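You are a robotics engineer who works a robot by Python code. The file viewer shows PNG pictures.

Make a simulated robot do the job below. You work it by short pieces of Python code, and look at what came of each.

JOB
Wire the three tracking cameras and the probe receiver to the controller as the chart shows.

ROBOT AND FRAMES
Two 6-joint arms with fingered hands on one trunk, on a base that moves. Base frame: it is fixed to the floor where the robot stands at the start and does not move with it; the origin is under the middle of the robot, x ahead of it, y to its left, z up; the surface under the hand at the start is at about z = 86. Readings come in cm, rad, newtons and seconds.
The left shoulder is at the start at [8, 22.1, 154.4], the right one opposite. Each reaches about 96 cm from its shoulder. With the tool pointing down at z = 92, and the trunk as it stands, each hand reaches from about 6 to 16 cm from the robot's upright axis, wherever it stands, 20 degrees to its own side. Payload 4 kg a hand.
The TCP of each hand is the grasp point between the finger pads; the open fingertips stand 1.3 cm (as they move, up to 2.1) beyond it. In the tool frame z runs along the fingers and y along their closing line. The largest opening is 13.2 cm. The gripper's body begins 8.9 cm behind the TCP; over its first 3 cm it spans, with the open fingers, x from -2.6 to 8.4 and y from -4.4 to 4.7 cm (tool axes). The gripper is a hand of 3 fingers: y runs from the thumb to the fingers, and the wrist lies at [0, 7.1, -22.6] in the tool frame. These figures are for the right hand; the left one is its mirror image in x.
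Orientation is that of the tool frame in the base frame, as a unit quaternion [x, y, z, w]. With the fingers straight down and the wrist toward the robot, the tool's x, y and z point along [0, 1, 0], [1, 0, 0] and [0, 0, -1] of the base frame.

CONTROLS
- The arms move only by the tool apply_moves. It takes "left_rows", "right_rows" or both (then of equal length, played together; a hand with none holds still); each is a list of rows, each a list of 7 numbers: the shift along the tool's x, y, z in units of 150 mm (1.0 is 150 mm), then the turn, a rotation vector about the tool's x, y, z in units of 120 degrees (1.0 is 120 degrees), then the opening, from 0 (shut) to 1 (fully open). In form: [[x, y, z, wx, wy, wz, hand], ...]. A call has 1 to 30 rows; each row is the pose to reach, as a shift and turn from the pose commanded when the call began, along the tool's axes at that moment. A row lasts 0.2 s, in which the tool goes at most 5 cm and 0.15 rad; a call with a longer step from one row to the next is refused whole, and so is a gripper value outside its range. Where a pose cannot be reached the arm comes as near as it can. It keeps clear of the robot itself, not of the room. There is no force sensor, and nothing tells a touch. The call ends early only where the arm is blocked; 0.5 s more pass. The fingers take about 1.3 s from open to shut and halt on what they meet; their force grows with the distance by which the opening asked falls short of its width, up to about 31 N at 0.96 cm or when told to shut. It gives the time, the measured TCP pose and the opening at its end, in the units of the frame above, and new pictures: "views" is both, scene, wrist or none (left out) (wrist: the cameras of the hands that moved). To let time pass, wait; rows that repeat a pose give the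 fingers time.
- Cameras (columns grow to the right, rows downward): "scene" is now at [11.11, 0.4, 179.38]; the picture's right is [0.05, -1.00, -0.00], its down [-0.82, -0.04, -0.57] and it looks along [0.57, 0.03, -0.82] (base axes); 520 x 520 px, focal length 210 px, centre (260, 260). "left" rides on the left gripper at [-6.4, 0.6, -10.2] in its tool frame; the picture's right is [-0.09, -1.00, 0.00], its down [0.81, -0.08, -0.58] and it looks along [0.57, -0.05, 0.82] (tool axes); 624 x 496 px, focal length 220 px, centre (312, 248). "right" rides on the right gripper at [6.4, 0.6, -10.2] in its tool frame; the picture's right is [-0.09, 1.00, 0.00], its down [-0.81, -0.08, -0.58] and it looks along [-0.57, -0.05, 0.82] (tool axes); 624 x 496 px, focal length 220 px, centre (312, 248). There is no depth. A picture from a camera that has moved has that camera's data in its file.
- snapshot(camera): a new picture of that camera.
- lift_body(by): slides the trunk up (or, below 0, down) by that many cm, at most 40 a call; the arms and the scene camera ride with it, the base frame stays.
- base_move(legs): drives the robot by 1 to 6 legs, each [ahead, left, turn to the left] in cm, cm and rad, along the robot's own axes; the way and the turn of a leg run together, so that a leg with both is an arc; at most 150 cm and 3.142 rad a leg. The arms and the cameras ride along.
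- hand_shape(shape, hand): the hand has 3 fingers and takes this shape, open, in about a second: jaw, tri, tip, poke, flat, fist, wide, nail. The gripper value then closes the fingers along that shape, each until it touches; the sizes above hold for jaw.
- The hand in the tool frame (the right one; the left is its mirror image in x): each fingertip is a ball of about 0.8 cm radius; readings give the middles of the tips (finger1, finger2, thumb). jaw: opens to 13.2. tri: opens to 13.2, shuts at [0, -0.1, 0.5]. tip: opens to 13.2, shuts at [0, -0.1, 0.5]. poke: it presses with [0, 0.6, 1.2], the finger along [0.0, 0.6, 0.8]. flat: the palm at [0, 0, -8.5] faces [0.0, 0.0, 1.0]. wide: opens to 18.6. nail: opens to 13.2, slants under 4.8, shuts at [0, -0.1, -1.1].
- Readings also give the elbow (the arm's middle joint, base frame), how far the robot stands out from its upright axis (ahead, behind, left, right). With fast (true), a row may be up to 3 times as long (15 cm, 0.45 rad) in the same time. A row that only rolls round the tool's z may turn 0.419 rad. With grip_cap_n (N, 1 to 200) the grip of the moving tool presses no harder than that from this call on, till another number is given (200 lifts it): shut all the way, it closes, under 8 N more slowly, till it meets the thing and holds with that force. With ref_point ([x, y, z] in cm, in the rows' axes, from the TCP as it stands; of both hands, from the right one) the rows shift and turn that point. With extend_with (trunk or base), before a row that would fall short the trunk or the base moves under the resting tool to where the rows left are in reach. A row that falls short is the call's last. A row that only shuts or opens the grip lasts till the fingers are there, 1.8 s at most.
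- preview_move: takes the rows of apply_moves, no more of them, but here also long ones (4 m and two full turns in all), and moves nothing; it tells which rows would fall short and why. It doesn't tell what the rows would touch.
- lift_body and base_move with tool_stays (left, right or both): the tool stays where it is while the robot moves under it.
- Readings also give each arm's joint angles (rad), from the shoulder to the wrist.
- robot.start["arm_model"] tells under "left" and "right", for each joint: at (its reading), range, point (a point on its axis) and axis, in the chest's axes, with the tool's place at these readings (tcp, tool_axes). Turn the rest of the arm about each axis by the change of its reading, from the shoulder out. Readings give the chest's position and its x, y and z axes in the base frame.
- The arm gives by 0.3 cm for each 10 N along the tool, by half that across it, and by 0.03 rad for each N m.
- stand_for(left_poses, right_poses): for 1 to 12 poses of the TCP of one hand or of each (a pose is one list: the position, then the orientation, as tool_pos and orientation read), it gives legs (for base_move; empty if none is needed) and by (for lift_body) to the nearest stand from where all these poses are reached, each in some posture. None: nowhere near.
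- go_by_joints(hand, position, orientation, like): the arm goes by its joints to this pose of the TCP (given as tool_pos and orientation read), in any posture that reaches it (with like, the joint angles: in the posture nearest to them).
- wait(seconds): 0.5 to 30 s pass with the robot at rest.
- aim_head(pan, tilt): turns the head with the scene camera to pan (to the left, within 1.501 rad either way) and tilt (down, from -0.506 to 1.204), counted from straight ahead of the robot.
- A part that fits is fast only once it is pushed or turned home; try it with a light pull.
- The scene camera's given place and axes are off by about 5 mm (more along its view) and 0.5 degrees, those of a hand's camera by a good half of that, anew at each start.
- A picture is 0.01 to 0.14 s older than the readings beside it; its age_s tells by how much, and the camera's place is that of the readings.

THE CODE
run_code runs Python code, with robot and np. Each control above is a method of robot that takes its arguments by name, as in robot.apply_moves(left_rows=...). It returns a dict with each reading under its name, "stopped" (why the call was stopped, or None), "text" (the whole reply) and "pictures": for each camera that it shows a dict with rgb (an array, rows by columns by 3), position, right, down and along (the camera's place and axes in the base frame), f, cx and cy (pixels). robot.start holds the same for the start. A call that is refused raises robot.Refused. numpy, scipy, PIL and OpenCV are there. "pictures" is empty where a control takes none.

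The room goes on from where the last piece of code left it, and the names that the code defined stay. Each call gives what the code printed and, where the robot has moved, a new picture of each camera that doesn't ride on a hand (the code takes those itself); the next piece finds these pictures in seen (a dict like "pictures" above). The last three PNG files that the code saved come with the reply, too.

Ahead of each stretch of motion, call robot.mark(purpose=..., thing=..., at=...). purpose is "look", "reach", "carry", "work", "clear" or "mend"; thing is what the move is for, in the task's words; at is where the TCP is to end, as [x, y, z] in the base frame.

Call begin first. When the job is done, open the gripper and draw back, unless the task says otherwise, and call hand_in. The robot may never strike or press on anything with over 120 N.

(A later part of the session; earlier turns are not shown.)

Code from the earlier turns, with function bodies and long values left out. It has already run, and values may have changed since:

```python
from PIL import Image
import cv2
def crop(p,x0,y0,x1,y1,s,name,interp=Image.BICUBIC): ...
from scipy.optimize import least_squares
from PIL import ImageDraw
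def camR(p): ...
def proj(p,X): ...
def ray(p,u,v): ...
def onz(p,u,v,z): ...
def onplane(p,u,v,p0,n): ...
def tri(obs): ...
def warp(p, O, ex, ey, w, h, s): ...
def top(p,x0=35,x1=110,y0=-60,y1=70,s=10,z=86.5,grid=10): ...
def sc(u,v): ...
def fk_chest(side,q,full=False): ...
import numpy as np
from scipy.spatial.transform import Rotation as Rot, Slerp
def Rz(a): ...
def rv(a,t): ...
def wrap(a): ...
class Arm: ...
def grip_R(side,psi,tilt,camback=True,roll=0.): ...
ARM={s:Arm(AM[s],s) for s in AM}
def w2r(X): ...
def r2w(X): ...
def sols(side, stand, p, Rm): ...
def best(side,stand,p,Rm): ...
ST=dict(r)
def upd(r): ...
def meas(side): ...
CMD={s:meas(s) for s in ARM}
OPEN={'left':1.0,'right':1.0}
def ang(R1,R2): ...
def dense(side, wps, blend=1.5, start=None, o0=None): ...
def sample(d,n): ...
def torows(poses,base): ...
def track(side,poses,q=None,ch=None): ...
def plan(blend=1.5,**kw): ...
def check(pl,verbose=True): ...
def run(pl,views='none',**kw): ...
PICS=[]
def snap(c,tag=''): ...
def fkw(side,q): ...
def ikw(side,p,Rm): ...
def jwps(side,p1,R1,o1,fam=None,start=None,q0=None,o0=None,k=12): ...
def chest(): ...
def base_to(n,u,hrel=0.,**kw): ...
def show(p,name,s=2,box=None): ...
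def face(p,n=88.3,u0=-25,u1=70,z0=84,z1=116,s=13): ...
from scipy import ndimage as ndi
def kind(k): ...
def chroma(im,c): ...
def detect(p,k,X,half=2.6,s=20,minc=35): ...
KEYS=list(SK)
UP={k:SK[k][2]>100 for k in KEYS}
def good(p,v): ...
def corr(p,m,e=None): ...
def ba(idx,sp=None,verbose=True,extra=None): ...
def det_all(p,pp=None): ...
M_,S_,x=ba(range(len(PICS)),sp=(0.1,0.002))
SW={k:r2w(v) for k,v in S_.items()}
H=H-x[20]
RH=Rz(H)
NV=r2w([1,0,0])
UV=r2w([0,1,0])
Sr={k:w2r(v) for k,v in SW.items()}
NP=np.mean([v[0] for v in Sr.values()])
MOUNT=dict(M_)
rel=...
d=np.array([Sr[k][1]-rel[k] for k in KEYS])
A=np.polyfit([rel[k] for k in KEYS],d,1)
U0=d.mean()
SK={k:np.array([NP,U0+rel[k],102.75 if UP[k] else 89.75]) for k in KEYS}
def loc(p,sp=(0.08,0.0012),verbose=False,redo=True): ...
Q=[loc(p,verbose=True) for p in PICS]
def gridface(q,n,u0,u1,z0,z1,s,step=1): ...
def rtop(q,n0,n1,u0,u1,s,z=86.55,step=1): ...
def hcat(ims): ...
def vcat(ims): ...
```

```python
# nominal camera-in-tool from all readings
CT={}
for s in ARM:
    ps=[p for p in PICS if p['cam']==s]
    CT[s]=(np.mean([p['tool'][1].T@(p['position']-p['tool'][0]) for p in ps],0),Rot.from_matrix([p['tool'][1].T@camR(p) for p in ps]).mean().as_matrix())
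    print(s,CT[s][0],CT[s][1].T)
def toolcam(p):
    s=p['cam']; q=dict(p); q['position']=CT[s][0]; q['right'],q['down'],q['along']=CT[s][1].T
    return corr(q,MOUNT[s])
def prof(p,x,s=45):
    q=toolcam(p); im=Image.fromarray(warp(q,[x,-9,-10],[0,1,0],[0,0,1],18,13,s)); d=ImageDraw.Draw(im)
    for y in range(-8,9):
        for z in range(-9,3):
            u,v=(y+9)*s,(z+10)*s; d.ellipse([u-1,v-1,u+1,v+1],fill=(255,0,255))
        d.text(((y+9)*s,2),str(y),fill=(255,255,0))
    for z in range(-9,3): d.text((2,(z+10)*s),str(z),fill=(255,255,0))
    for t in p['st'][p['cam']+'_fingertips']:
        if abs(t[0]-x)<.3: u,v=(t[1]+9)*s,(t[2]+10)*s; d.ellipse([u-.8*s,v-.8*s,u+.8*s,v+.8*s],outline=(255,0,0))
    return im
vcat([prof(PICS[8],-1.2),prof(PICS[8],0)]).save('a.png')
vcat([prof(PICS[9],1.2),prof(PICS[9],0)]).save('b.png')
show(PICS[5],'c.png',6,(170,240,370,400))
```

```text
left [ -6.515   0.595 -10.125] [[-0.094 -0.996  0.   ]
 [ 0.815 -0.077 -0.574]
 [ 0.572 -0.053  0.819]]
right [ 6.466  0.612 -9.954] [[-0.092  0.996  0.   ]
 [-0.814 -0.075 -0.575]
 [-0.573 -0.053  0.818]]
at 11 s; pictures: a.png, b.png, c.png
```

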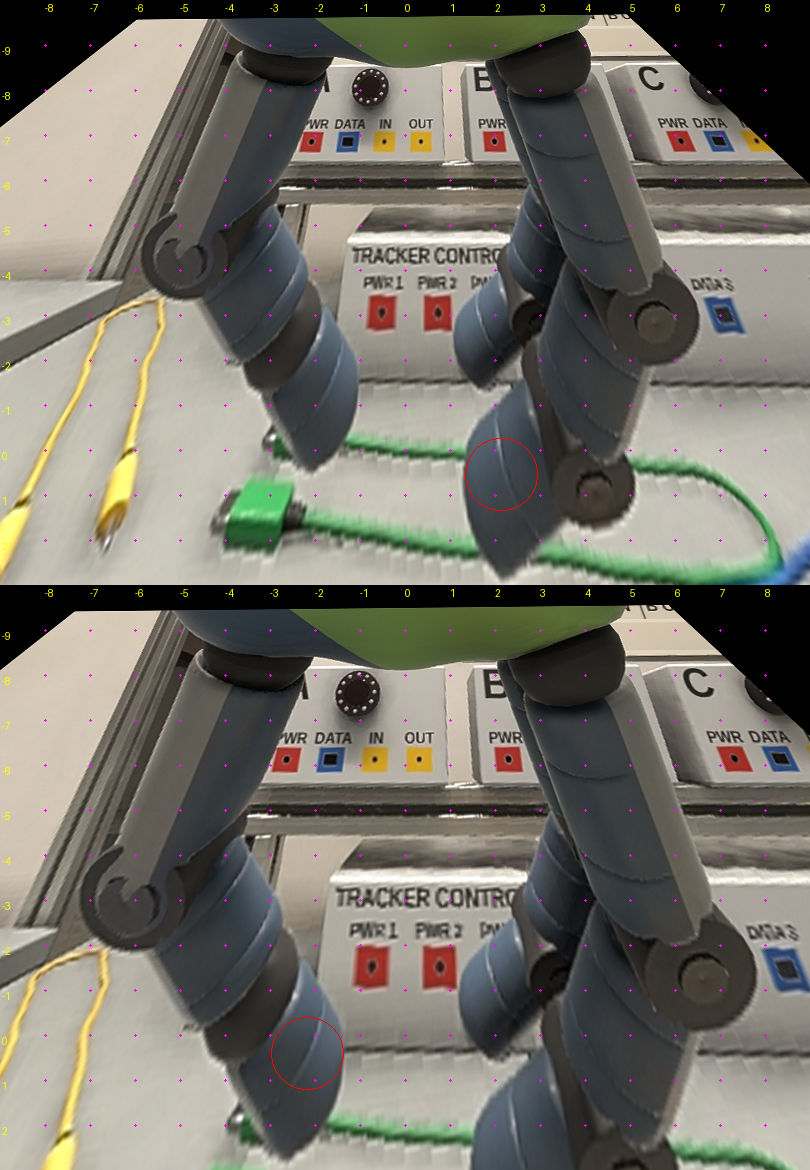

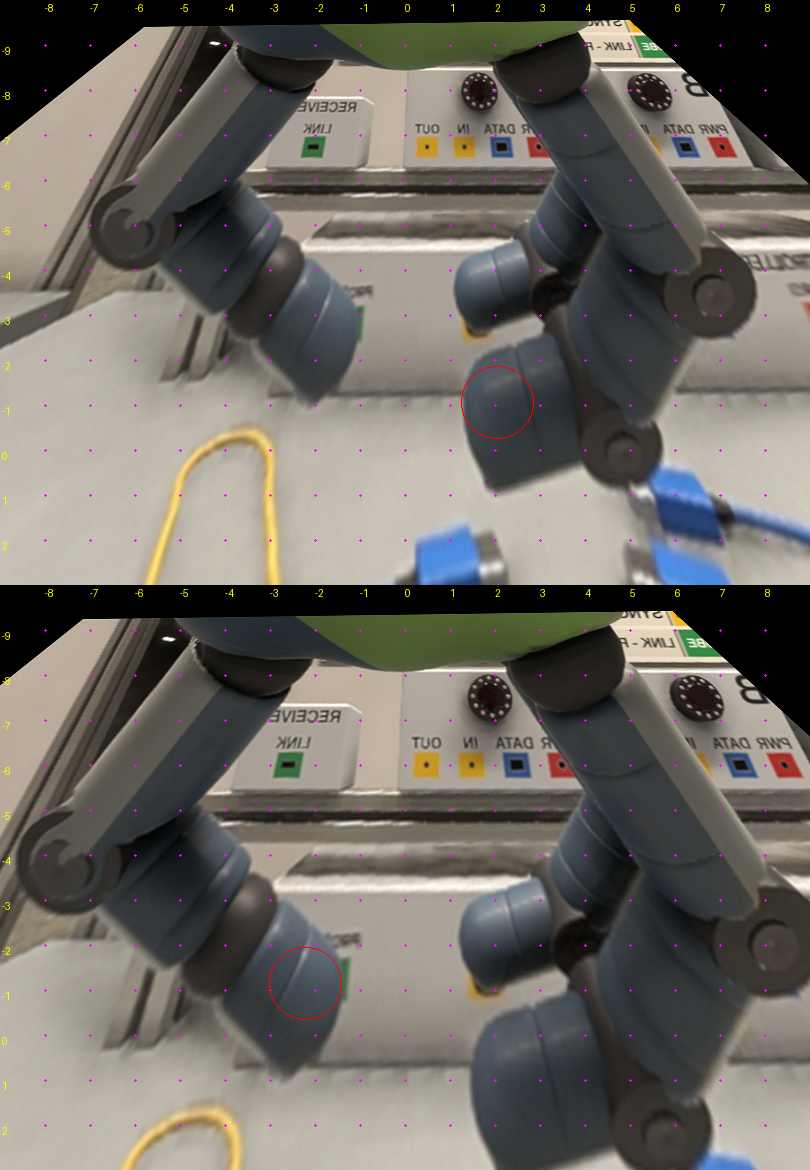

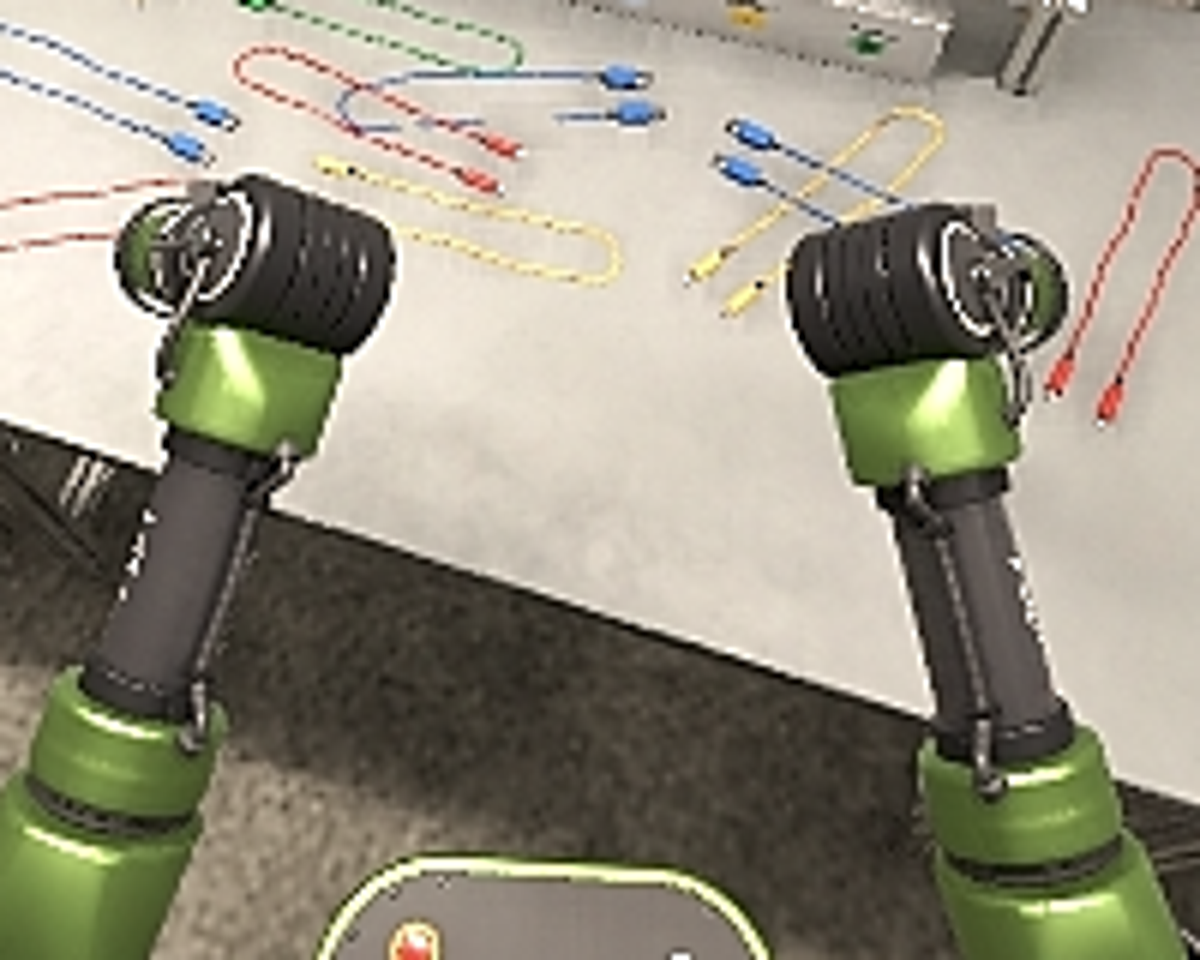

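```python
from scipy.spatial import ConvexHull
ZT=86.0
# plug frame: origin at the middle of the body's front face, x toward the tip, z up
DIM={'b':dict(L=2.7,w=1.5,h=1.2,nl=1.3,nw=1.17,nh=.8,box=True),'g':dict(L=2.6,w=2.0,h=1.0,nl=.8,nw=1.4,nh=.45,box=True),
     'r':dict(L=2.8,w=1.1,h=1.1,nl=.95,nw=.55,nh=.55,box=False),'y':dict(L=2.8,w=1.0,h=1.0,nl=1.4,nw=.35,nh=.35,box=False)}
def prism(x0,x1,w,h,box,w1=None,rr=0.1):
    if box:
        a=np.linspace(0,np.pi/2,4); c=np.vstack([np.c_[sy*(w/2-rr+rr*np.cos(a)),sz*(h/2-rr+rr*np.sin(a))] for sy in(1,-1) for sz in (1,-1)])
    else:
        a=np.arange(32)*np.pi/16; c=np.c_[w/2*np.cos(a),h/2*np.sin(a)]
    k=1 if w1 is None else w1/w
    return np.vstack([np.c_[np.full(len(c),x0),c],np.c_[np.full(len(c),x1),c*k]])
def parts(D): return dict(body=prism(-D['L'],0,D['w'],D['h'],D['box']),nose=prism(0,D['nl'],D['nw'],D['nh'],D['box']),boot=prism(-D['L'],-D['L']-.95,.72,.72,False,.45),cord=prism(-D['L']-.9,-D['L']-5,.45,.45,False))
def hull(q,V):
    uv=proj(q,V); return uv[ConvexHull(uv).vertices]
def sdist(poly,pts):
    e=np.roll(poly,-1,0)-poly; l=np.linalg.norm(e,axis=1); ok=l>1e-6; nrm=np.c_[e[:,1],-e[:,0]][ok]/l[ok,None]
    return ((pts[:,None]-poly[ok][None])*nrm[None]).sum(2).max(1)
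_sph=np.array([[np.cos(a)*np.cos(b),np.sin(a)*np.cos(b),np.sin(b)] for a in np.arange(12)*np.pi/6 for b in np.radians([-75,-45,-15,15,45,75])])
def toolof(q):
    """pose of the tool that carries the (refined) camera q"""
    t=toolcam(q); Rw=camR(q)@camR(t).T; return q['position']-Rw@t['position'],Rw
def fingers_w(side,tp,tR,tips):
    out=[]
    for t in tips:
        t=np.array(t); sg=np.sign(t[1]); j1=t+[0,sg*1.25,-1.75]; j2=t+[0,sg*2.75,-4.5]; j3=np.array([t[0],sg*2.9,-8.8])
        for a,b,ra,rb in ((t,j1,.83,.92),(j1,j2,.95,1.1),(j2,j3,1.1,1.1)): out.append(np.vstack([a+ra*_sph,b+rb*_sph])@tR.T+tp)
    return out
def edgepts(q,c,D,pos,Rm,occ=(),rng=4.):
    Pp={k:v@Rm.T+pos for k,v in parts(D).items()}; poly=hull(q,Pp['body']); ch=q.get('ch'+c)
    if ch is None: ch=q['ch'+c]=chroma(q['rgb'],c)
    e=np.roll(poly,-1,0)-poly; l=np.linalg.norm(e,axis=1); cs=np.r_[0,np.cumsum(l)]; s=np.arange(0,cs[-1],max(1.,cs[-1]/120)); i=np.searchsorted(cs,s,'right')-1
    pts=poly[i]+e[i]*((s-cs[i])/l[i])[:,None]; nr=np.c_[e[i,1],-e[i,0]]/l[i,None]
    keep=(pts[:,0]>3)&(pts[:,0]<ch.shape[1]-3)&(pts[:,1]>3)&(pts[:,1]<ch.shape[0]-3)
    cx=Rm[:,0]@(q['position']-pos)
    for V in [Pp['cord']]+([Pp['nose']] if cx>0 else [])+([Pp['boot']] if cx<-D['L'] else [])+list(occ):
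        if ((V-q['position'])@q['along']).min()>.3: keep&=sdist(hull(q,V),pts)>1.5
    pts,nr=pts[keep],nr[keep]; t=np.arange(-rng-3,rng+3.01,.25); xy=pts[:,None]+t[None,:,None]*nr[:,None]-.5
    pr=ndi.map_coordinates(ch,[xy[...,1],xy[...,0]],order=1,mode='nearest'); out=[]
    for k in range(len(pts)):
        v=pr[k]; g=np.r_[np.zeros(3),v[:-6]-v[6:],np.zeros(3)]; w=9 if q['cam']=='right' else 6
        vo=np.r_[v[w:],np.full(w,v[-1])]; vi=np.r_[np.full(w,v[0]),v[:-w]]
        cand=np.where((abs(t)<=rng)&(vo<np.maximum(0.45*vi,0)+8)&(vi-vo>22))[0]
        if not len(cand): continue
        j=cand[np.argmax(g[cand])]; mid=(vi[j]+vo[j])/2
        z=[m for m in range(max(j-w,0),min(j+w,len(v)-1)) if v[m]>=mid>v[m+1]]
        if not z: continue
        m=min(z,key=lambda m:abs(m-j)); out.append(pts[k]+nr[k]*(t[m]+.25*(v[m]-mid)/(v[m]-v[m+1])))
    return np.array(out).reshape(-1,2)
def plugR(psi,pitch=0,roll=0): return RH@Rot.from_euler('ZYX',[psi,-pitch,roll]).as_matrix()
def fitplug(qs,c,x0,sig,occ=None,dims=None,rngs=(8,5,3,2,2),verbose=True):
    """x = n,u,z of the body's middle, heading, pitch up, roll (rig frame)"""
    x0=np.array(x0,float); x=np.r_[x0,np.zeros(3)]; sig=np.r_[sig,dims if dims is not None else [1e-4]*3]; D0=DIM[c]; xm=x.copy()
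    def un(x):
        D=dict(D0); D['L']+=x[6]; D['w']+=x[7]; D['h']+=x[8] if D['box'] else x[7]
        Rm=plugR(*x[3:6]); return D,r2w(x[:3])+Rm[:,0]*D['L']/2,Rm
    for rng in rngs:
        D,pos,Rm=un(x); E=[edgepts(q,c,D,pos,Rm,occ[i] if occ else (),rng) for i,q in enumerate(qs)]
        def f(y):
            x=xm+y*sig; D,pos,Rm=un(x); V=parts(D)['body']@Rm.T+pos
            return np.concatenate([sdist(hull(q,V),e)/.6 for q,e in zip(qs,E) if len(e)]+[y])
        so=least_squares(f,(x-xm)/sig,loss='soft_l1',f_scale=1.,diff_step=None,x_scale=1.); x=xm+so.x*sig
    sd=np.sqrt(np.diag(np.linalg.inv(so.jac.T@so.jac)))*sig; D,pos,Rm=un(x)
    if verbose: print(c,'mid',x[:3].round(2),'ypr',np.degrees(x[3:6]).round(1),'sd',sd[:3].round(2),np.degrees(sd[3:6]).round(1),'n',[len(e) for e in E],'rms',round(float(so.fun[:-9].std()*.6),2),*(['dims',round(D['L'],2),round(D['w'],2),round(D['h'],2)] if dims is not None else []))
    return dict(x=x[:6],pos=pos,R=Rm,D=D,E=E,c=c,sd=sd)
def overlay(q,F,size=420,pad=1.3,E=None,extra=(),flip=None,box=None):
    Pp={k:v@F['R'].T+F['pos'] for k,v in parts(F['D']).items() if k!='cord'}
    uv=proj(q,np.vstack(list(Pp.values()))); c=(uv.max(0)+uv.min(0))/2; r=max((uv.max(0)-uv.min(0)).max()/2*pad,10)
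    if box: c,r=np.array(box[:2],float),box[2]
    s=size/2/r; A=np.array([[s,0,size/2-s*(c[0]-.5)-.5],[0,s,size/2-s*(c[1]-.5)-.5]])
    im=Image.fromarray(cv2.warpAffine(np.ascontiguousarray(q['rgb']),A,(size,size),flags=cv2.INTER_CUBIC)); d=ImageDraw.Draw(im)
    T=lambda P_:[tuple(p) for p in (P_-c)*s+size/2]
    for k,V in Pp.items(): h=T(hull(q,V)); d.line(h+h[:1],fill=(255,0,255) if k=='body' else (0,255,255))
    for V in extra: h=T(hull(q,V)); d.line(h+h[:1],fill=(0,255,0))
    if E is not None:
        for u,v in T(E): d.point((u,v),fill=(255,255,255))
    return im.rotate(180) if flip else im
TS=[1,1,.002,.3,.001,.001]
ims=[]
for c,qi,x0 in [('b',[2,9,7],(76.1,4,86.6,76)),('b',[8,6,1],(64.2,50.7,86.6,-98)),('y',[8,6,1],(62.1,38.2,86.5,90)),('y',[2,9,7],(62.3,4.9,86.5,148)),('r',[8,6,9,7],(64.4,25.6,86.55,-98)),('g',[1,8,6],(77.7,53.3,86.5,88))]:
    F=fitplug([Q[i] for i in qi],c,[*x0[:3],np.radians(x0[3]),0,0],[1,1,.3,.3,.03,.001],dims=[.3,.3,.3])
    ims.append(hcat([overlay(Q[i],F,300,E=e) for i,e in zip(qi,F['E'])]))
vcat(ims[:3]).save('a.png');vcat(ims[3:]).save('b.png')
```

```text
b mid [76.1   3.95 86.51] ypr [77.1 -1.6  0. ] sd [0.01 0.01 0.02] [0.6 1.  0.1] n [110, 61, 56] rms 0.22 dims 2.67 1.39 1.18
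b mid [64.08 50.62 86.46] ypr [-99.3   1.8   0. ] sd [0.01 0.02 0.03] [0.6 1.2 0.1] n [90, 76, 34] rms 0.18 dims 2.61 1.41 1.29
y mid [62.17 38.21 86.45] ypr [90.2  0.1 -0. ] sd [0.01 0.01 0.01] [0.4 0.9 0.1] n [108, 89, 70] rms 0.24 dims 2.73 1.01 1.01
Traceback (most recent call last):
  File "code19", line 82, in <module>
    F=fitplug([Q[i] for i in qi],c,[*x0[:3],np.radians(x0[3]),0,0],[1,1,.3,.3,.03,.001],dims=[.3,.3,.3])
  File "code19", line 59, in fitplug
    D,pos,Rm=un(x); E=[edgepts(q,c,D,pos,Rm,occ[i] if occ else (),rng) for i,q in enumerate(qs)]
                       ~~~~~~~^^^^^^^^^^^^^^^^^^^^^^^^^^^^^^^^^^^^^^^^
  File "code19", line 34, in edgepts
    pts=poly[i]+e[i]*((s-cs[i])/l[i])[:,None]; nr=np.c_[e[i,1],-e[i,0]]/l[i,None]
        ~~~~^^^
IndexError: index 34 is out of bounds for axis 0 with size 34
at 11 s; pictures: none, as the robot has not moved
```

```python
def edgepts(q,c,D,pos,Rm,occ=(),rng=4.):
    Pp={k:v@Rm.T+pos for k,v in parts(D).items()}; poly=hull(q,Pp['body']); ch=q.get('ch'+c)
    if ch is None: ch=q['ch'+c]=chroma(q['rgb'],c)
    e=np.roll(poly,-1,0)-poly; l=np.linalg.norm(e,axis=1)+1e-9; cs=np.r_[0,np.cumsum(l)]; s=np.arange(0,cs[-1]-1e-3,max(1.,cs[-1]/120)); i=np.searchsorted(cs,s,'right')-1
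    pts=poly[i]+e[i]*((s-cs[i])/l[i])[:,None]; nr=np.c_[e[i,1],-e[i,0]]/l[i,None]
    keep=(pts[:,0]>3)&(pts[:,0]<ch.shape[1]-3)&(pts[:,1]>3)&(pts[:,1]<ch.shape[0]-3)
    cx=Rm[:,0]@(q['position']-pos)
    for V in [Pp['cord']]+([Pp['nose']] if cx>0 else [])+([Pp['boot']] if cx<-D['L'] else [])+list(occ):
        if ((V-q['position'])@q['along']).min()>.3: keep&=sdist(hull(q,V),pts)>1.5
    pts,nr=pts[keep],nr[keep]; t=np.arange(-rng-3,rng+3.01,.25); xy=pts[:,None]+t[None,:,None]*nr[:,None]-.5
    pr=ndi.map_coordinates(ch,[xy[...,1],xy[...,0]],order=1,mode='nearest'); out=[]
    for k in range(len(pts)):
        v=pr[k]; g=np.r_[np.zeros(3),v[:-6]-v[6:],np.zeros(3)]; w=9 if q['cam']=='right' else 6
        vo=np.r_[v[w:],np.full(w,v[-1])]; vi=np.r_[np.full(w,v[0]),v[:-w]]
        cand=np.where((abs(t)<=rng)&(vo<np.maximum(0.45*vi,0)+8)&(vi-vo>22))[0]
        if not len(cand): continue
        j=cand[np.argmax(g[cand])]; mid=(vi[j]+vo[j])/2
        z=[m for m in range(max(j-w,0),min(j+w,len(v)-1)) if v[m]>=mid>v[m+1]]
        if not z: continue
        m=min(z,key=lambda m:abs(m-j)); out.append(pts[k]+nr[k]*(t[m]+.25*(v[m]-mid)/(v[m]-v[m+1])))
    return np.array(out).reshape(-1,2)
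ims=[]
for c,qi,x0 in [('b',[2,9,7],(72.1,4.3,86.6,76)),('b',[8,6,1],(64.2,50.7,86.6,-98)),('y',[8,6,1],(62.1,38.2,86.5,90)),('y',[2,9,7],(62.3,4.9,86.5,148)),('r',[8,6,9,7],(64.4,25.6,86.55,-98)),('g',[1,8,6],(77.7,53.3,86.5,88))]:
    F=fitplug([Q[i] for i in qi],c,[*x0[:3],np.radians(x0[3]),0,0],[1,1,.3,.3,.03,.001],dims=[.3,.3,.3])
    ims.append(hcat([overlay(Q[i],F,330,E=e) for i,e in zip(qi,F['E'])]))
vcat(ims[:3]).save('a.png');vcat(ims[3:]).save('b.png')
```

```text
b mid [72.02  4.3  86.51] ypr [73.9 -0.3  0. ] sd [0.01 0.01 0.02] [0.4 0.8 0.1] n [109, 71, 63] rms 0.16 dims 2.65 1.39 1.2
b mid [64.08 50.62 86.46] ypr [-99.3   1.8   0. ] sd [0.01 0.02 0.03] [0.6 1.2 0.1] n [90, 76, 34] rms 0.18 dims 2.61 1.41 1.29
y mid [62.17 38.21 86.45] ypr [90.2  0.1 -0. ] sd [0.01 0.01 0.01] [0.4 0.9 0.1] n [108, 89, 70] rms 0.24 dims 2.73 1.01 1.01
y mid [62.29  5.05 86.44] ypr [146.4  -0.3  -0. ] sd [0.01 0.01 0.02] [0.3 0.9 0.1] n [107, 112, 95] rms 0.42 dims 2.78 1.03 1.03
r mid [64.44 25.5  86.44] ypr [-100.    -0.4    0. ] sd [0.01 0.01 0.01] [0.3 0.6 0.1] n [107, 94, 65, 82] rms 0.3 dims 2.72 1.1 1.1
g mid [77.54 52.71 86.66] ypr [85.8  0.4  0. ] sd [0.04 0.06 0.04] [1.4 1.4 0.1] n [39, 43, 42] rms 0.56 dims 2.69 1.61 0.16
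at 11 s; pictures: a.png, b.png
```

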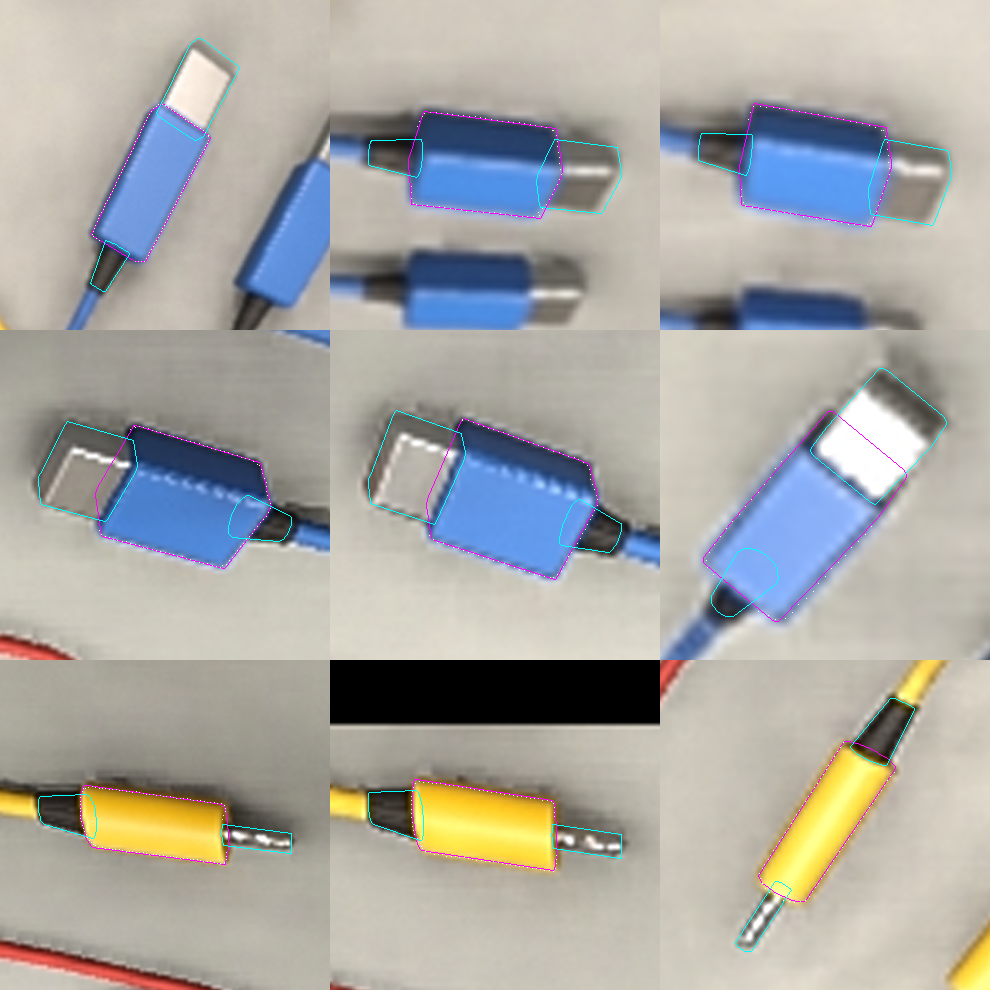

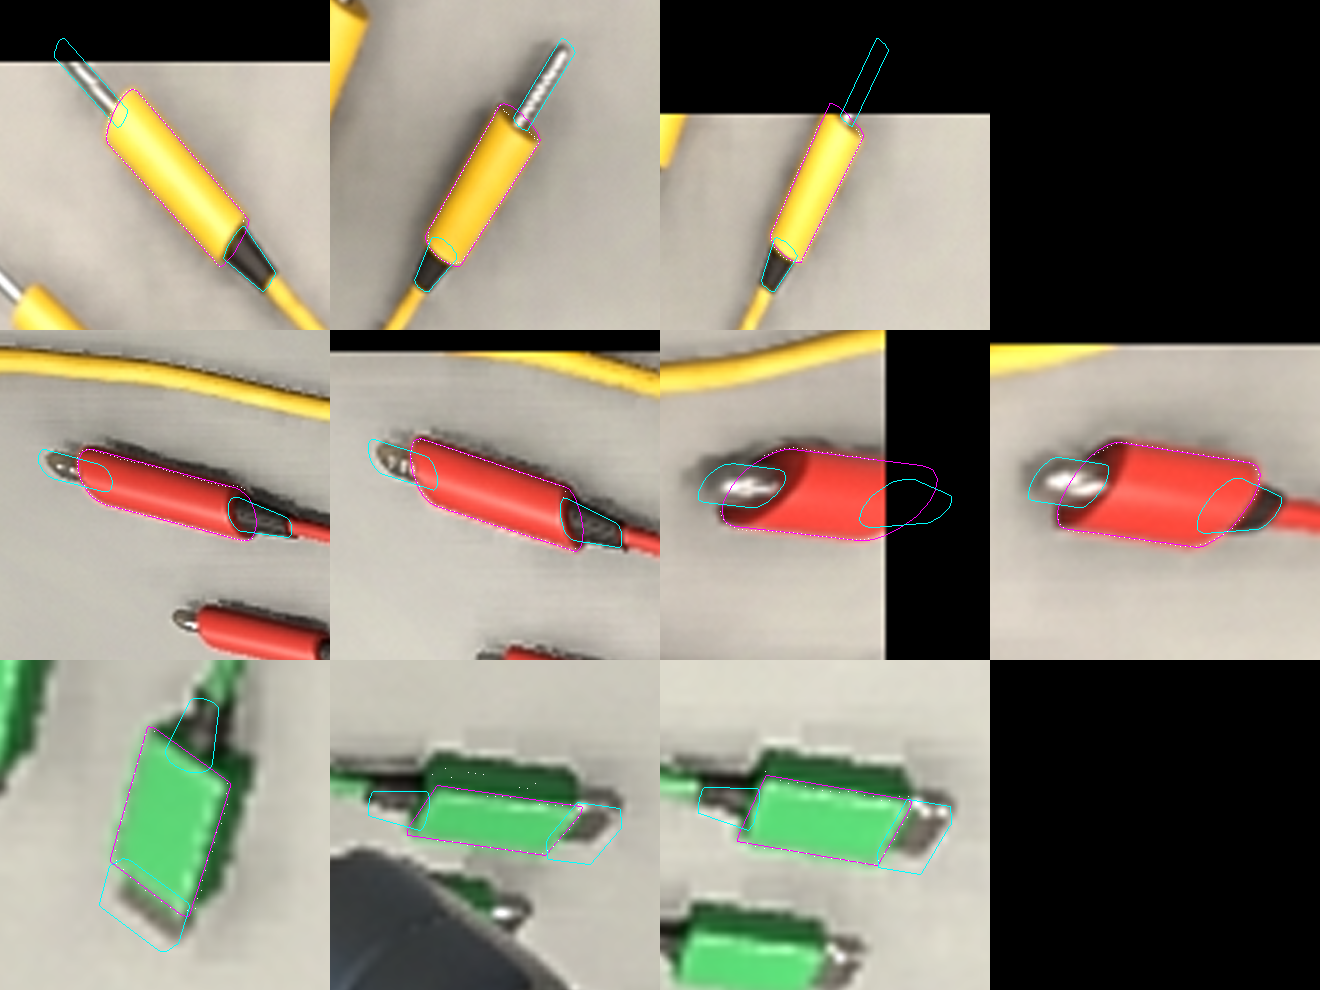

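```python
ZT=85.92
DIM['b'].update(L=2.62,w=1.4,h=1.2,nl=1.2,nw=1.15,nh=.8); DIM['r'].update(L=2.75); DIM['y'].update(L=2.75); DIM['g'].update(L=2.6,w=1.6,h=.9,nl=.7,nw=1.15,nh=.45)
def ontable(qs,c,n,u,psi_deg,**kw): return fitplug(qs,c,[n,u,ZT+DIM[c]['h']/2,np.radians(psi_deg),0,0],[1,1,.04,.3,.02,.001],**kw)
def grasp_pose(side,F,tilt_deg=10,back=0.87,press=0.0):
    t=np.radians(tilt_deg); d=F['R'][:,0].copy(); d[2]=0; d/=np.linalg.norm(d); psi=np.arctan2(d[1],d[0])
    p=F['pos']-d*(back+1.2*np.cos(t)+.5*np.sin(t)); p[2]=ZT+.8+.5*np.cos(t)+1.2*np.sin(t)-press
    return p,grip_R(side,psi,t)
def op(cm): return cm/13.2
F=ontable([Q[2],Q[9],Q[7]],'b',76.1,3.95,77)
gp,gR=grasp_pose('right',F)
for q in ikw('right',gp,gR): print(q.round(2),ARM['right'].margin(q).round(2))
for q in ikw('right',r2w(SK['DATA 1']+[-2.1,0,.94]),grip_R('right',H,np.radians(10))): print(q.round(2),ARM['right'].margin(q).round(2))
for q in ikw('right',r2w(SK['C DATA']+[-2.1,0,.94]),grip_R('right',H,np.radians(10))): print(q.round(2),ARM['right'].margin(q).round(2))
pl=plan(right=[(gp+[0,0,7],gR,op(2.4)),(gp+[0,0,3],gR,op(2.4),.6)]); check(pl)
```

```text
b mid [76.1   3.96 86.51] ypr [76.8 -2.1 -0. ] sd [0.01 0.01 0.02] [0.6 1.1 0.1] n [109, 60, 54] rms 0.23
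[0.01 0.2  0.   1.49 3.11 0.98 0.31] [ 1.86  1.35  1.07 -0.25  1.03  2.69]
[ 0.01  0.2   0.    1.49 -0.03 -0.98 -2.83] [1.86 1.35 1.07 2.83 1.03 0.17]
[-0.28  0.69  0.    1.2   2.39  1.87  1.69] [1.58 1.47 1.16 0.47 0.14 1.31]
[-0.28  0.69  0.    1.2  -0.75 -1.87 -1.45] [1.58 1.47 1.16 2.11 0.14 1.55]
right rows 14 min margin [1.62 1.02 0.45 2.07 0.38 0.17] max step 0.15 end q [ 0.01  0.2   0.    1.57 -0.03 -1.06 -2.83]
at 11 s; pictures: none, as the robot has not moved
```

```python
def sols(side,stand,p,Rm):
    Rb=Rz(stand[2]); C=Rb; c=np.array([stand[0],stand[1],stand[3]])+Rb@np.array([0.8,0,-.28])
    return ARM[side].ik(C.T@(np.array(p)-c),C.T@Rm)
def marg(side,stand,p,Rm,fam=-1):
    o=[q for q in sols(side,stand,p,Rm) if np.sign(q[5])==fam]
    if not o: return -9
    m=ARM[side].margin(o[0]); m[2]=min(m[2],o[0][3]-0.33); return m.min()
print('socket u minus base u:',list(range(-50,21,10)))
for nb in (14.4,19):
  for cz in (140,145.5,150,155):
    print(nb,cz,'low',[round(float(marg('right',(nb,0,0,cz),[84.3,du,90.7],grip_R('right',0,np.radians(10)))),2) for du in range(-50,21,10)],
     'up',[round(float(marg('right',(nb,0,0,cz),[81,du,103.7],grip_R('right',0,np.radians(10)))),2) for du in range(-50,21,10)])
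```

```text
socket u minus base u: [-50, -40, -30, -20, -10, 0, 10, 20]
14.4 140 low [0.64, 0.56, 0.44, 0.34, 0.28, 0.29, -9.0, -9.0] up [0.39, 0.26, 0.14, 0.05, -0.03, -0.06, -0.02, -9.0]
14.4 145.5 low [0.43, 0.63, 0.56, 0.46, 0.41, -9.0, -9.0, -9.0] up [0.49, 0.36, 0.24, 0.14, 0.07, 0.03, 0.09, -9.0]
14.4 150 low [0.11, 0.43, 0.51, 0.46, 0.21, -9.0, -9.0, -9.0] up [0.59, 0.45, 0.33, 0.22, 0.15, 0.12, 0.2, -9.0]
14.4 155 low [-9.0, -9.0, 0.17, 0.02, -9.0, -9.0, -9.0, -9.0] up [0.7, 0.56, 0.43, 0.32, 0.25, 0.23, -9.0, -9.0]
19 140 low [0.64, 0.5, 0.37, 0.26, 0.18, 0.15, 0.18, -9.0] up [0.33, 0.2, 0.08, -0.02, -0.1, -0.15, -0.14, 0.02]
19 145.5 low [0.74, 0.62, 0.49, 0.38, 0.3, 0.29, -9.0, -9.0] up [0.44, 0.31, 0.19, 0.08, -0.01, -0.06, -0.04, -9.0]
19 150 low [0.56, 0.73, 0.59, 0.48, 0.41, 0.24, -9.0, -9.0] up [0.54, 0.4, 0.27, 0.16, 0.07, 0.02, 0.05, -9.0]
19 155 low [0.26, 0.51, 0.59, 0.54, 0.33, -9.0, -9.0, -9.0] up [0.65, 0.51, 0.38, 0.26, 0.17, 0.12, 0.17, -9.0]
at 11 s; pictures: none, as the robot has not moved
```

```python
def lift_to(z):
    r=upd(robot.lift_body(by=float(z-ST['chest position'][2])))
    for s in ARM: CMD[s]=meas(s)
    return r
def lst(p): return [round(float(v),1) for v in p]
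robot.mark(purpose='reach',thing='blue DATA cord, first plug',at=lst(gp))
r=base_to(19,27); print(ST['time_s'])
lift_to(150)
upd(robot.hand_shape(shape='jaw',hand='right')); OPEN['right']=1.0
pl=plan(right=[(gp+[0,0,7],gR,op(2.4)),(gp+[0,0,3],gR,op(2.4),.6)])
if check(pl):
    r=run(pl)
    q=loc(snap('right','hover'),verbose=True); ql=loc(snap('left'),verbose=True)
    tp,tR=toolof(q); print('true-cmd',w2r(tp-CMD['right'][0]),np.degrees(w2r(Rot.from_matrix(tR@CMD['right'][1].T).as_rotvec())))
    print(ST['right_fingertips'],ST['right_joint angles'])
    F2=ontable([q],'b',76.1,3.96,77)
    show(q,'a.png');overlay(q,F2,600,E=F2['E'][0],extra=fingers_w('right',tp,tR,ST['right_fingertips']),pad=4).save('b.png')
```

```text
base [19.2 27.2  0. ] 0.09 None
12.7
right rows 14 min margin [1.61 1.01 0.44 2.07 0.38 0.04] max step 0.17 end q [ 0.1   0.08  0.    1.61  0.06 -0.98 -2.96]
right t 18.4 rig [75.81  3.15 90.36] err [-0.1  -0.   -0.06] rot [-0.06  0.02  0.  ] open 2.36
loc right 3 ['DATA 1', 'DATA 2', 'DATA 3'] e [-0.08  0.07 -0.04] [-0.02  0.02  0.02] rms px 0.04
loc left 9  e [ 0.03 -0.1  -0.07] [-0.08  0.    0.01] rms px 0.07
true-cmd [-0.006 -0.083 -0.021] [0.09  0.105 0.01 ]
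[[1.14, 1.99, 0.5], [-1.12, 2.05, 0.55], [-0.09, -2.05, 0.38]] [0.106, 0.08, 0.0, 1.6, 0.063, -0.967, -2.967]
b mid [76.05  3.67 86.67] ypr [77.6 -1.1 -0. ] sd [0.02 0.05 0.07] [0.3 1.5 0.1] n [108] rms 0.24
at 18 s; pictures: scene, a.png, b.png
```

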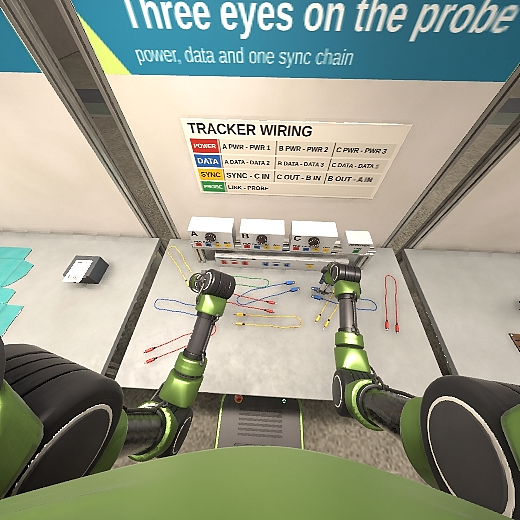

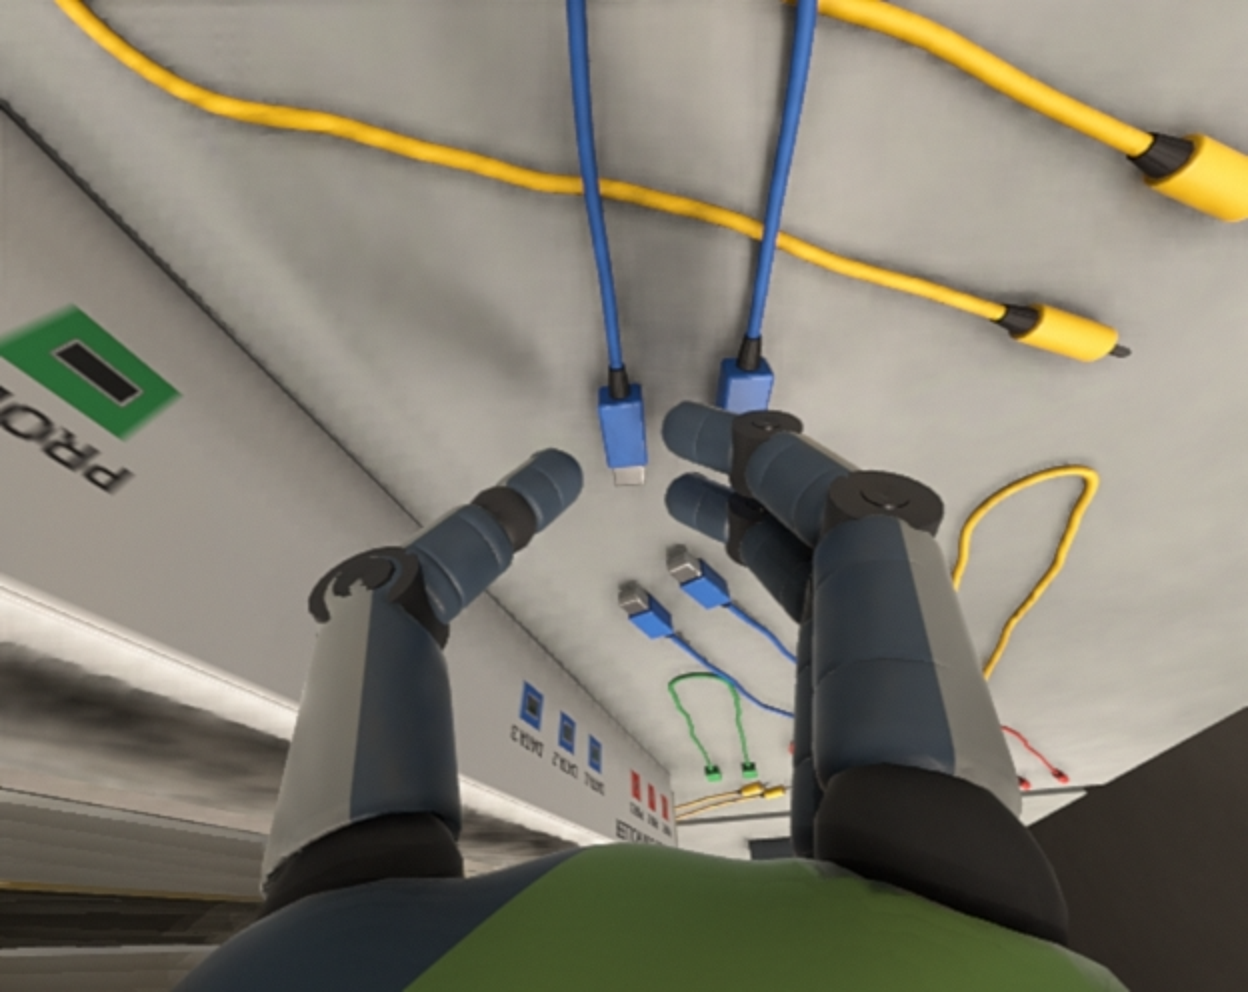

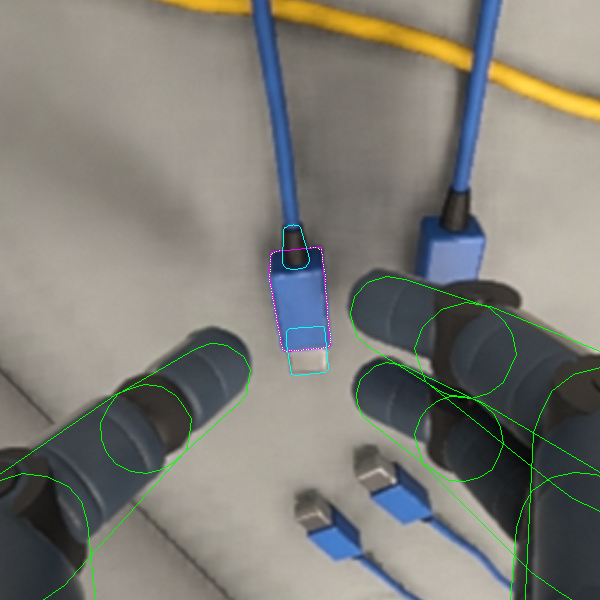

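```python
def edges_on(q,c,poly,occ_polys=(),rng=3.,nmax=80,strict=False):
    key='ch'+c; cache=q.setdefault('_cache',{}) if '_cache' in q else q
    if key not in cache: cache[key]=chroma(q['rgb'],c)
    ch=cache[key]
    e=np.roll(poly,-1,0)-poly; l=np.linalg.norm(e,axis=1)+1e-9; cs=np.r_[0,np.cumsum(l)]; s=np.arange(0,cs[-1]-1e-3,max(1.,cs[-1]/nmax)); i=np.searchsorted(cs,s,'right')-1
    pts=poly[i]+e[i]*((s-cs[i])/l[i])[:,None]; nr=np.c_[e[i,1],-e[i,0]]/l[i,None]
    keep=(pts[:,0]>4)&(pts[:,0]<ch.shape[1]-4)&(pts[:,1]>4)&(pts[:,1]<ch.shape[0]-4)
    if len(poly)==4: keep&=np.minimum(s-cs[i],cs[i+1]-s)>1.5
    for o in occ_polys: keep&=sdist(o,pts)>2
    pts,nr=pts[keep],nr[keep]
    if not len(pts): return np.zeros((0,2))
    t=np.arange(-rng-3,rng+3.01,.25); xy=pts[:,None]+t[None,:,None]*nr[:,None]-.5; co=[xy[...,1],xy[...,0]]
    pr=ndi.map_coordinates(ch,co,order=1,mode='nearest'); out=[]
    if strict:
        if 'gray' not in cache: cache['gray']=q['rgb'].astype(np.float32).min(2)
        gr=ndi.map_coordinates(cache['gray'],co,order=1,mode='nearest')
    w=8 if q['cam']=='right' else 6
    for k in range(len(pts)):
        v=pr[k]; g=np.r_[np.zeros(3),v[:-6]-v[6:],np.zeros(3)]
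        vo=np.r_[v[w:],np.full(w,v[-1])]; vi=np.r_[np.full(w,v[0]),v[:-w]]
        ok=(abs(t)<=rng)&(vo<({'g':14,'b':0.45*vi+5,'r':25,'y':38}[c] if not strict else {'g':14,'b':14,'r':25,'y':32}[c]))&(vi-vo>(16 if c=='g' else 22))
        if strict: ok&=np.r_[gr[k][w:],np.full(w,gr[k][-1])]>85
        cand=np.where(ok)[0]
        if not len(cand): continue
        j=cand[np.argmax(g[cand])]; mid=(vi[j]+vo[j])/2
        z=[m for m in range(max(j-w,0),min(j+w,len(v)-1)) if v[m]>=mid>v[m+1]]
        if not z: continue
        m=min(z,key=lambda m:abs(m-j)); out.append(pts[k]+nr[k]*(t[m]+.25*(v[m]-mid)/(v[m]-v[m+1])))
    return np.array(out).reshape(-1,2)
def front(q,V): return ((V-q['position'])@q['along']).min()>.3
def polys(q,Vs): return [hull(q,V) for V in Vs if front(q,V)]
def edgepts(q,c,D,pos,Rm,occ=(),rng=4.):
    Pp={k:v@Rm.T+pos for k,v in parts(D).items()}; cx=Rm[:,0]@(q['position']-pos)
    if not front(q,Pp['body']): return np.zeros((0,2))
    return edges_on(q,c,hull(q,Pp['body']),polys(q,[Pp['cord']]+([Pp['nose']] if cx>0 else [])+([Pp['boot']] if cx<-D['L'] else [])+list(occ)),rng,120)
def patchV(k): return r2w(SK[k]+np.array([[0,1.2,1],[0,-1.2,1],[0,-1.2,-1],[0,1.2,-1]]))
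def ownocc(q):
    if q['cam']=='scene': return []
    tp,tR=toolof(q); tips=q['st'][q['cam']+'_fingertips'] if 'st' in q else robot.start[q['cam']+'_fingertips']
    return fingers_w(q['cam'],tp,tR,tips)
def landmarks(q,rng,marks=(),occ=()):
    oc=ownocc(q)+list(occ); op_=polys(q,oc); out=[]
    for k in KEYS:
        V=patchV(k)
        if not front(q,V): continue
        h=hull(q,V)
        if len(h)<4 or h[:,0].max()<0 or h[:,1].max()<0 or h[:,0].min()>q['rgb'].shape[1] or h[:,1].min()>q['rgb'].shape[0]: continue
        if -sdist(h,h.mean(0)[None])[0]<3: continue
        E=edges_on(q,kind(k),h,op_,rng,60,True)
        if len(E)>=6: out.append((k,V,E,.3))
    for F in marks:
        V=parts(F['D'])['body']@F['R'].T+F['pos']
        if not front(q,V): continue
        E=edgepts(q,F['c'],F['D'],F['pos'],F['R'],oc,rng)
        if len(E)>=12: out.append((F['c'],V,E,.6))
    return out
def loc(p,sp=(0.08,0.0012),verbose=False,marks=(),occ=(),m=None,rngs=(6,3,1.5),e0=None):
    m=MOUNT[p['cam']] if m is None else m; p.setdefault('_cache',{}); x=np.zeros(7); sg=np.r_[[sp[0]]*3,[sp[1]]*3,.2]; LM=[]; rms=0; sd=sg
    if e0 is not None: x[:6]=e0/sg[:6]
    for rng in rngs:
        q=corr(p,m,(x*sg)[:6]); LM=landmarks(q,rng,marks,occ)
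        if not LM: break
        def f(y):
            e=y*sg; q=corr(p,m,e[:6]); return np.concatenate([(sdist(hull(q,V),E)-e[6])/s for k,V,E,s in LM]+[y*1.5])
        so=least_squares(f,x,loss='cauchy' if rng<4 else 'soft_l1',f_scale=1.5); x=so.x; rms=np.median(abs(so.fun[:-7]))*.3*1.48
        sd=np.sqrt(np.diag(np.linalg.inv(so.jac.T@so.jac)))*sg
    e=x*sg; q=corr(p,m,e[:6]); q['e']=e[:6]; q['LM']=LM; q['bias']=e[6]
    if verbose: print('loc',p['cam'],p.get('i'),len(LM),'pts',sum(len(l[2]) for l in LM),'e',w2r(e[:3]).round(2),np.degrees(w2r(e[3:6])).round(2),'sd',sd[:3].round(3),'bias',e[6].round(2),'rms',round(float(rms),2))
    return q
for i,p in enumerate(PICS): p['i']=i
Q=[loc(p,verbose=True) if p['cam']!='scene' else corr(p,MOUNT['scene']) for p in PICS]
init={'B3a':('b',76.1,3.95,77),'B3b':('b',72.0,4.3,74),'B1a':('b',64.1,50.6,-99),'B1b':('b',60.1,51.3,-97),'Y2a':('y',62.2,38.2,90),'Y2b':('y',58.2,38.2,90),'Y3a':('y',62.3,5.05,146),'Y3b':('y',60.1,1.7,147),
'R2a':('r',68.4,24.8,-100),'R2b':('r',64.4,25.5,-100),'B2a':('b',79.3,16.7,-76),'B2b':('b',75.5,15.6,-72),'Ga':('g',81.6,52.3,88),'Gb':('g',77.6,52.8,86)}
PL={}
for k,(c,n,u,a_) in init.items():
    qs=[Q[i] for i in (1,2,3,4,6,7,8,9,12)]; print(k,end=' ')
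    PL[k]=fitplug(qs,c,[n,u,ZT+DIM[c]['h']/2,np.radians(a_),0,0],[1,1,.2,.3,.01,.001],occ=[ownocc(q) for q in qs],rngs=(5,3,2,1.5),dims=[.2,.2,.2] if c=='g' else None)
q=loc(PICS[11],sp=(.4,.005),verbose=True,marks=list(PL.values()),rngs=(8,5,3,1.5))
print([(l[0],len(l[2])) for l in q['LM']])
```

```text
loc left 1 6 pts 267 e [ 0.07 -0.06  0.06] [ 0.05 -0.12 -0.04] sd [0.021 0.023 0.019] bias 0.06 rms 0.16
loc right 2 3 pts 61 e [ 0.08  0.03 -0.01] [-0.05  0.06 -0.  ] sd [0.027 0.023 0.032] bias 0.28 rms 0.23
loc left 3 13 pts 355 e [ 0.16 -0.04 -0.07] [-0.03  0.02  0.  ] sd [0.025 0.038 0.047] bias 0.05 rms 0.15
loc right 4 7 pts 168 e [ 0.14  0.13 -0.03] [0.03 0.01 0.  ] sd [0.04  0.035 0.033] bias 0.01 rms 0.27
loc left 6 15 pts 579 e [ 0.21  0.01 -0.14] [ 0.11 -0.    0.08] sd [0.021 0.018 0.023] bias 0.06 rms 0.17
loc right 7 12 pts 433 e [ 0.01  0.02 -0.05] [0.   0.01 0.01] sd [0.018 0.022 0.024] bias 0.01 rms 0.31
loc left 8 12 pts 520 e [ 0.06 -0.03  0.01] [-0.04 -0.06  0.07] sd [0.018 0.018 0.027] bias 0.02 rms 0.11
loc right 9 12 pts 452 e [ 0.04  0.15 -0.05] [-0.05  0.04 -0.05] sd [0.013 0.025 0.03 ] bias -0.09 rms 0.22
loc right 11 3 pts 140 e [0.21 0.19 0.23] [-0.02  1.38  0.01] sd [0.059 0.026 0.065] bias 0.3 rms 0.29
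loc left 12 12 pts 546 e [ 0.02 -0.12 -0.09] [-0.08 -0.03  0.04] sd [0.016 0.014 0.016] bias 0.01 rms 0.18
B3a b mid [76.11  3.96 86.5 ] ypr [77.2 -1.1 -0. ] sd [0.01 0.01 0.01] [0.6 0.9 0.1] n [0, 109, 35, 35, 40, 54, 0, 59, 0] rms 0.26
B3b b mid [72.05  4.31 86.49] ypr [74.  -0.5 -0. ] sd [0.01 0.01 0.01] [0.4 0.6 0.1] n [0, 108, 50, 40, 0, 62, 0, 69, 0] rms 0.24
B1a b mid [64.12 50.64 86.41] ypr [-99.    0.8  -0. ] sd [0.01 0.01 0.02] [0.4 0.8 0.1] n [34, 0, 23, 19, 75, 0, 88, 0, 57] rms 0.4
B1b b mid [60.1  51.16 86.55] ypr [-98.7   0.8  -0.1] sd [0.01 0.01 0.02] [0.4 0.9 0.1] n [36, 0, 25, 0, 68, 0, 93, 0, 0] rms 0.5
Y2a y mid [62.18 38.19 86.43] ypr [90.1 -0.1  0. ] sd [0.01 0.01 0.01] [0.3 0.5 0.1] n [67, 0, 33, 31, 87, 0, 107, 0, 0] rms 0.23
Y2b y mid [58.17 38.19 86.45] ypr [90.  -0.1  0. ] sd [0.   0.01 0.01] [0.3 0.5 0.1] n [72, 0, 37, 35, 0, 0, 48, 0, 0] rms 0.23
Y3a y mid [62.32  5.06 86.42] ypr [146.4   0.2  -0. ] sd [0.01 0.01 0.01] [0.2 0.5 0.1] n [0, 106, 35, 53, 0, 91, 0, 110, 0] rms 0.34
Y3b y mid [60.14  1.69 86.42] ypr [145.8   0.3   0. ] sd [0.01 0.   0.01] [0.2 0.5 0.1] n [0, 96, 41, 57, 0, 28, 0, 111, 0] rms 0.29
R2a r mid [68.47 24.85 86.46] ypr [-99.6   0.   -0. ] sd [0.01 0.01 0.01] [0.4 0.5 0.1] n [0, 0, 36, 23, 73, 63, 91, 73, 89] rms 0.25
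R2b r mid [64.43 25.51 86.45] ypr [-100.    -0.2    0. ] sd [0.   0.01 0.01] [0.3 0.4 0.1] n [25, 0, 39, 27, 94, 78, 106, 62, 0] rms 0.3
B2a b mid [78.78 16.81 86.47] ypr [-78.   -0.1  -0. ] sd [0.01 0.01 0.01] [0.5 0.4 0.1] n [0, 0, 36, 0, 55, 46, 63, 54, 75] rms 0.28
B2b b mid [75.32 14.69 86.47] ypr [-70.9   0.1  -0. ] sd [0.01 0.01 0.01] [0.4 0.4 0.1] n [0, 0, 39, 33, 62, 52, 71, 61, 18] rms 0.25
Ga g mid [81.65 52.48 86.28] ypr [85.5 -0.6  0. ] sd [0.04 0.04 0.04] [1.1 0.8 0.1] n [42, 0, 0, 21, 40, 9, 10, 0, 50] rms 0.35 dims 2.59 1.46 0.89
Gb g mid [77.65 52.76 86.27] ypr [85.7 -0.4 -0. ] sd [0.03 0.02 0.03] [0.9 0.7 0.1] n [43, 0, 0, 24, 46, 0, 50, 0, 59] rms 0.33 dims 2.61 1.42 0.95
loc right 11 12 pts 614 e [-0.05  0.2  -0.01] [-0.05  0.12 -0.03] sd [0.01  0.006 0.006] bias 0.3 rms 0.26
[('DATA 1', 34), ('DATA 2', 41), ('DATA 3', 48), ('PROBE', 51), ('b', 106), ('b', 56), ('y', 99), ('y', 60), ('b', 39), ('b', 48), ('g', 16), ('g', 16)]
at 18 s; pictures: none, as the robot has not moved
```

```python
Q[11]=q
def tipview(q,tips,size=640,r=55):
    t=toolcam(q); c=proj(t,np.array([0,0,.5])); s=size/2/r; A=np.array([[s,0,size/2-s*(c[0]-.5)-.5],[0,s,size/2-s*(c[1]-.5)-.5]])
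    im=Image.fromarray(cv2.warpAffine(np.clip(q['rgb']*1.3,0,255).astype(np.uint8),A,(size,size),flags=cv2.INTER_CUBIC)); d=ImageDraw.Draw(im)
    sp=np.array([[np.cos(a)*np.cos(b),np.sin(a)*np.cos(b),np.sin(b)] for a in np.arange(36)*np.pi/18 for b in np.radians(np.arange(-85,90,10))])
    for tp in tips:
        h=[tuple(p) for p in (hull(t,np.array(tp)+.8*sp)-c)*s+size/2]; d.line(h+h[:1],fill=(255,0,255))
    return im
hcat([tipview(Q[11],[[1.17,2.0,.5],[-1.17,2.0,.5],[0,-2.05,.42]]),tipview(Q[12],[[1.2,2.12,.5],[-1.2,2.12,.5],[0,-2.17,.42]])]).save('a.png')
for i in range(len(PICS)):
    p=PICS[i]
    if p['cam']!='scene':
        Rc=camR(p); print(i,p['cam'],(Rc.T@(Q[i]['position']-p['position'])).round(2),np.degrees(Rot.from_matrix(Rc.T@camR(Q[i])).as_rotvec()).round(2),(p['tool'][1].T@(p['position']-p['tool'][0])).round(2), (p['tool'][1].T@(Q[i]['position']-p['tool'][0])).round(2))
```

```text
1 left [ 0.02 -0.23 -0.38] [-0.    0.02 -0.18] [-6.36  0.3  -9.97] [ -6.76   0.31 -10.15]
2 right [ 0.   -0.18 -0.36] [ 0.27  0.18 -0.02] [ 6.32  0.62 -9.84] [  6.67   0.66 -10.03]
3 left [ 0.   -0.18 -0.15] [ 0.01  0.14 -0.16] [ -6.53   0.59 -10.21] [ -6.77   0.61 -10.23]
4 right [ 0.02 -0.12 -0.19] [0.32 0.25 0.04] [  6.53   0.46 -10.08] [  6.74   0.5  -10.17]
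6 left [ 0.09 -0.22 -0.06] [-0.03  0.26 -0.07] [ -6.64   0.79 -10.3 ] [ -6.86   0.72 -10.23]
7 right [-0.07 -0.2  -0.33] [0.32 0.25 0.01] [ 6.44  0.76 -9.92] [  6.8    0.73 -10.07]
8 left [ 0.05 -0.14 -0.26] [-0.07  0.19 -0.2 ] [ -6.53   0.71 -10.02] [ -6.8    0.68 -10.15]
9 right [ 0.07 -0.19 -0.3 ] [ 0.35  0.17 -0.01] [ 6.57  0.6  -9.97] [  6.9   0.7 -10.1]
11 right [ 0.03 -0.04 -0.22] [0.39 0.29 0.1 ] [  6.58   0.38 -10.04] [  6.74   0.43 -10.19]
12 left [-0.02 -0.26 -0.26] [-0.04  0.14 -0.23] [ -6.5    0.59 -10.23] [ -6.85   0.65 -10.29]
at 18 s; pictures: a.png
```

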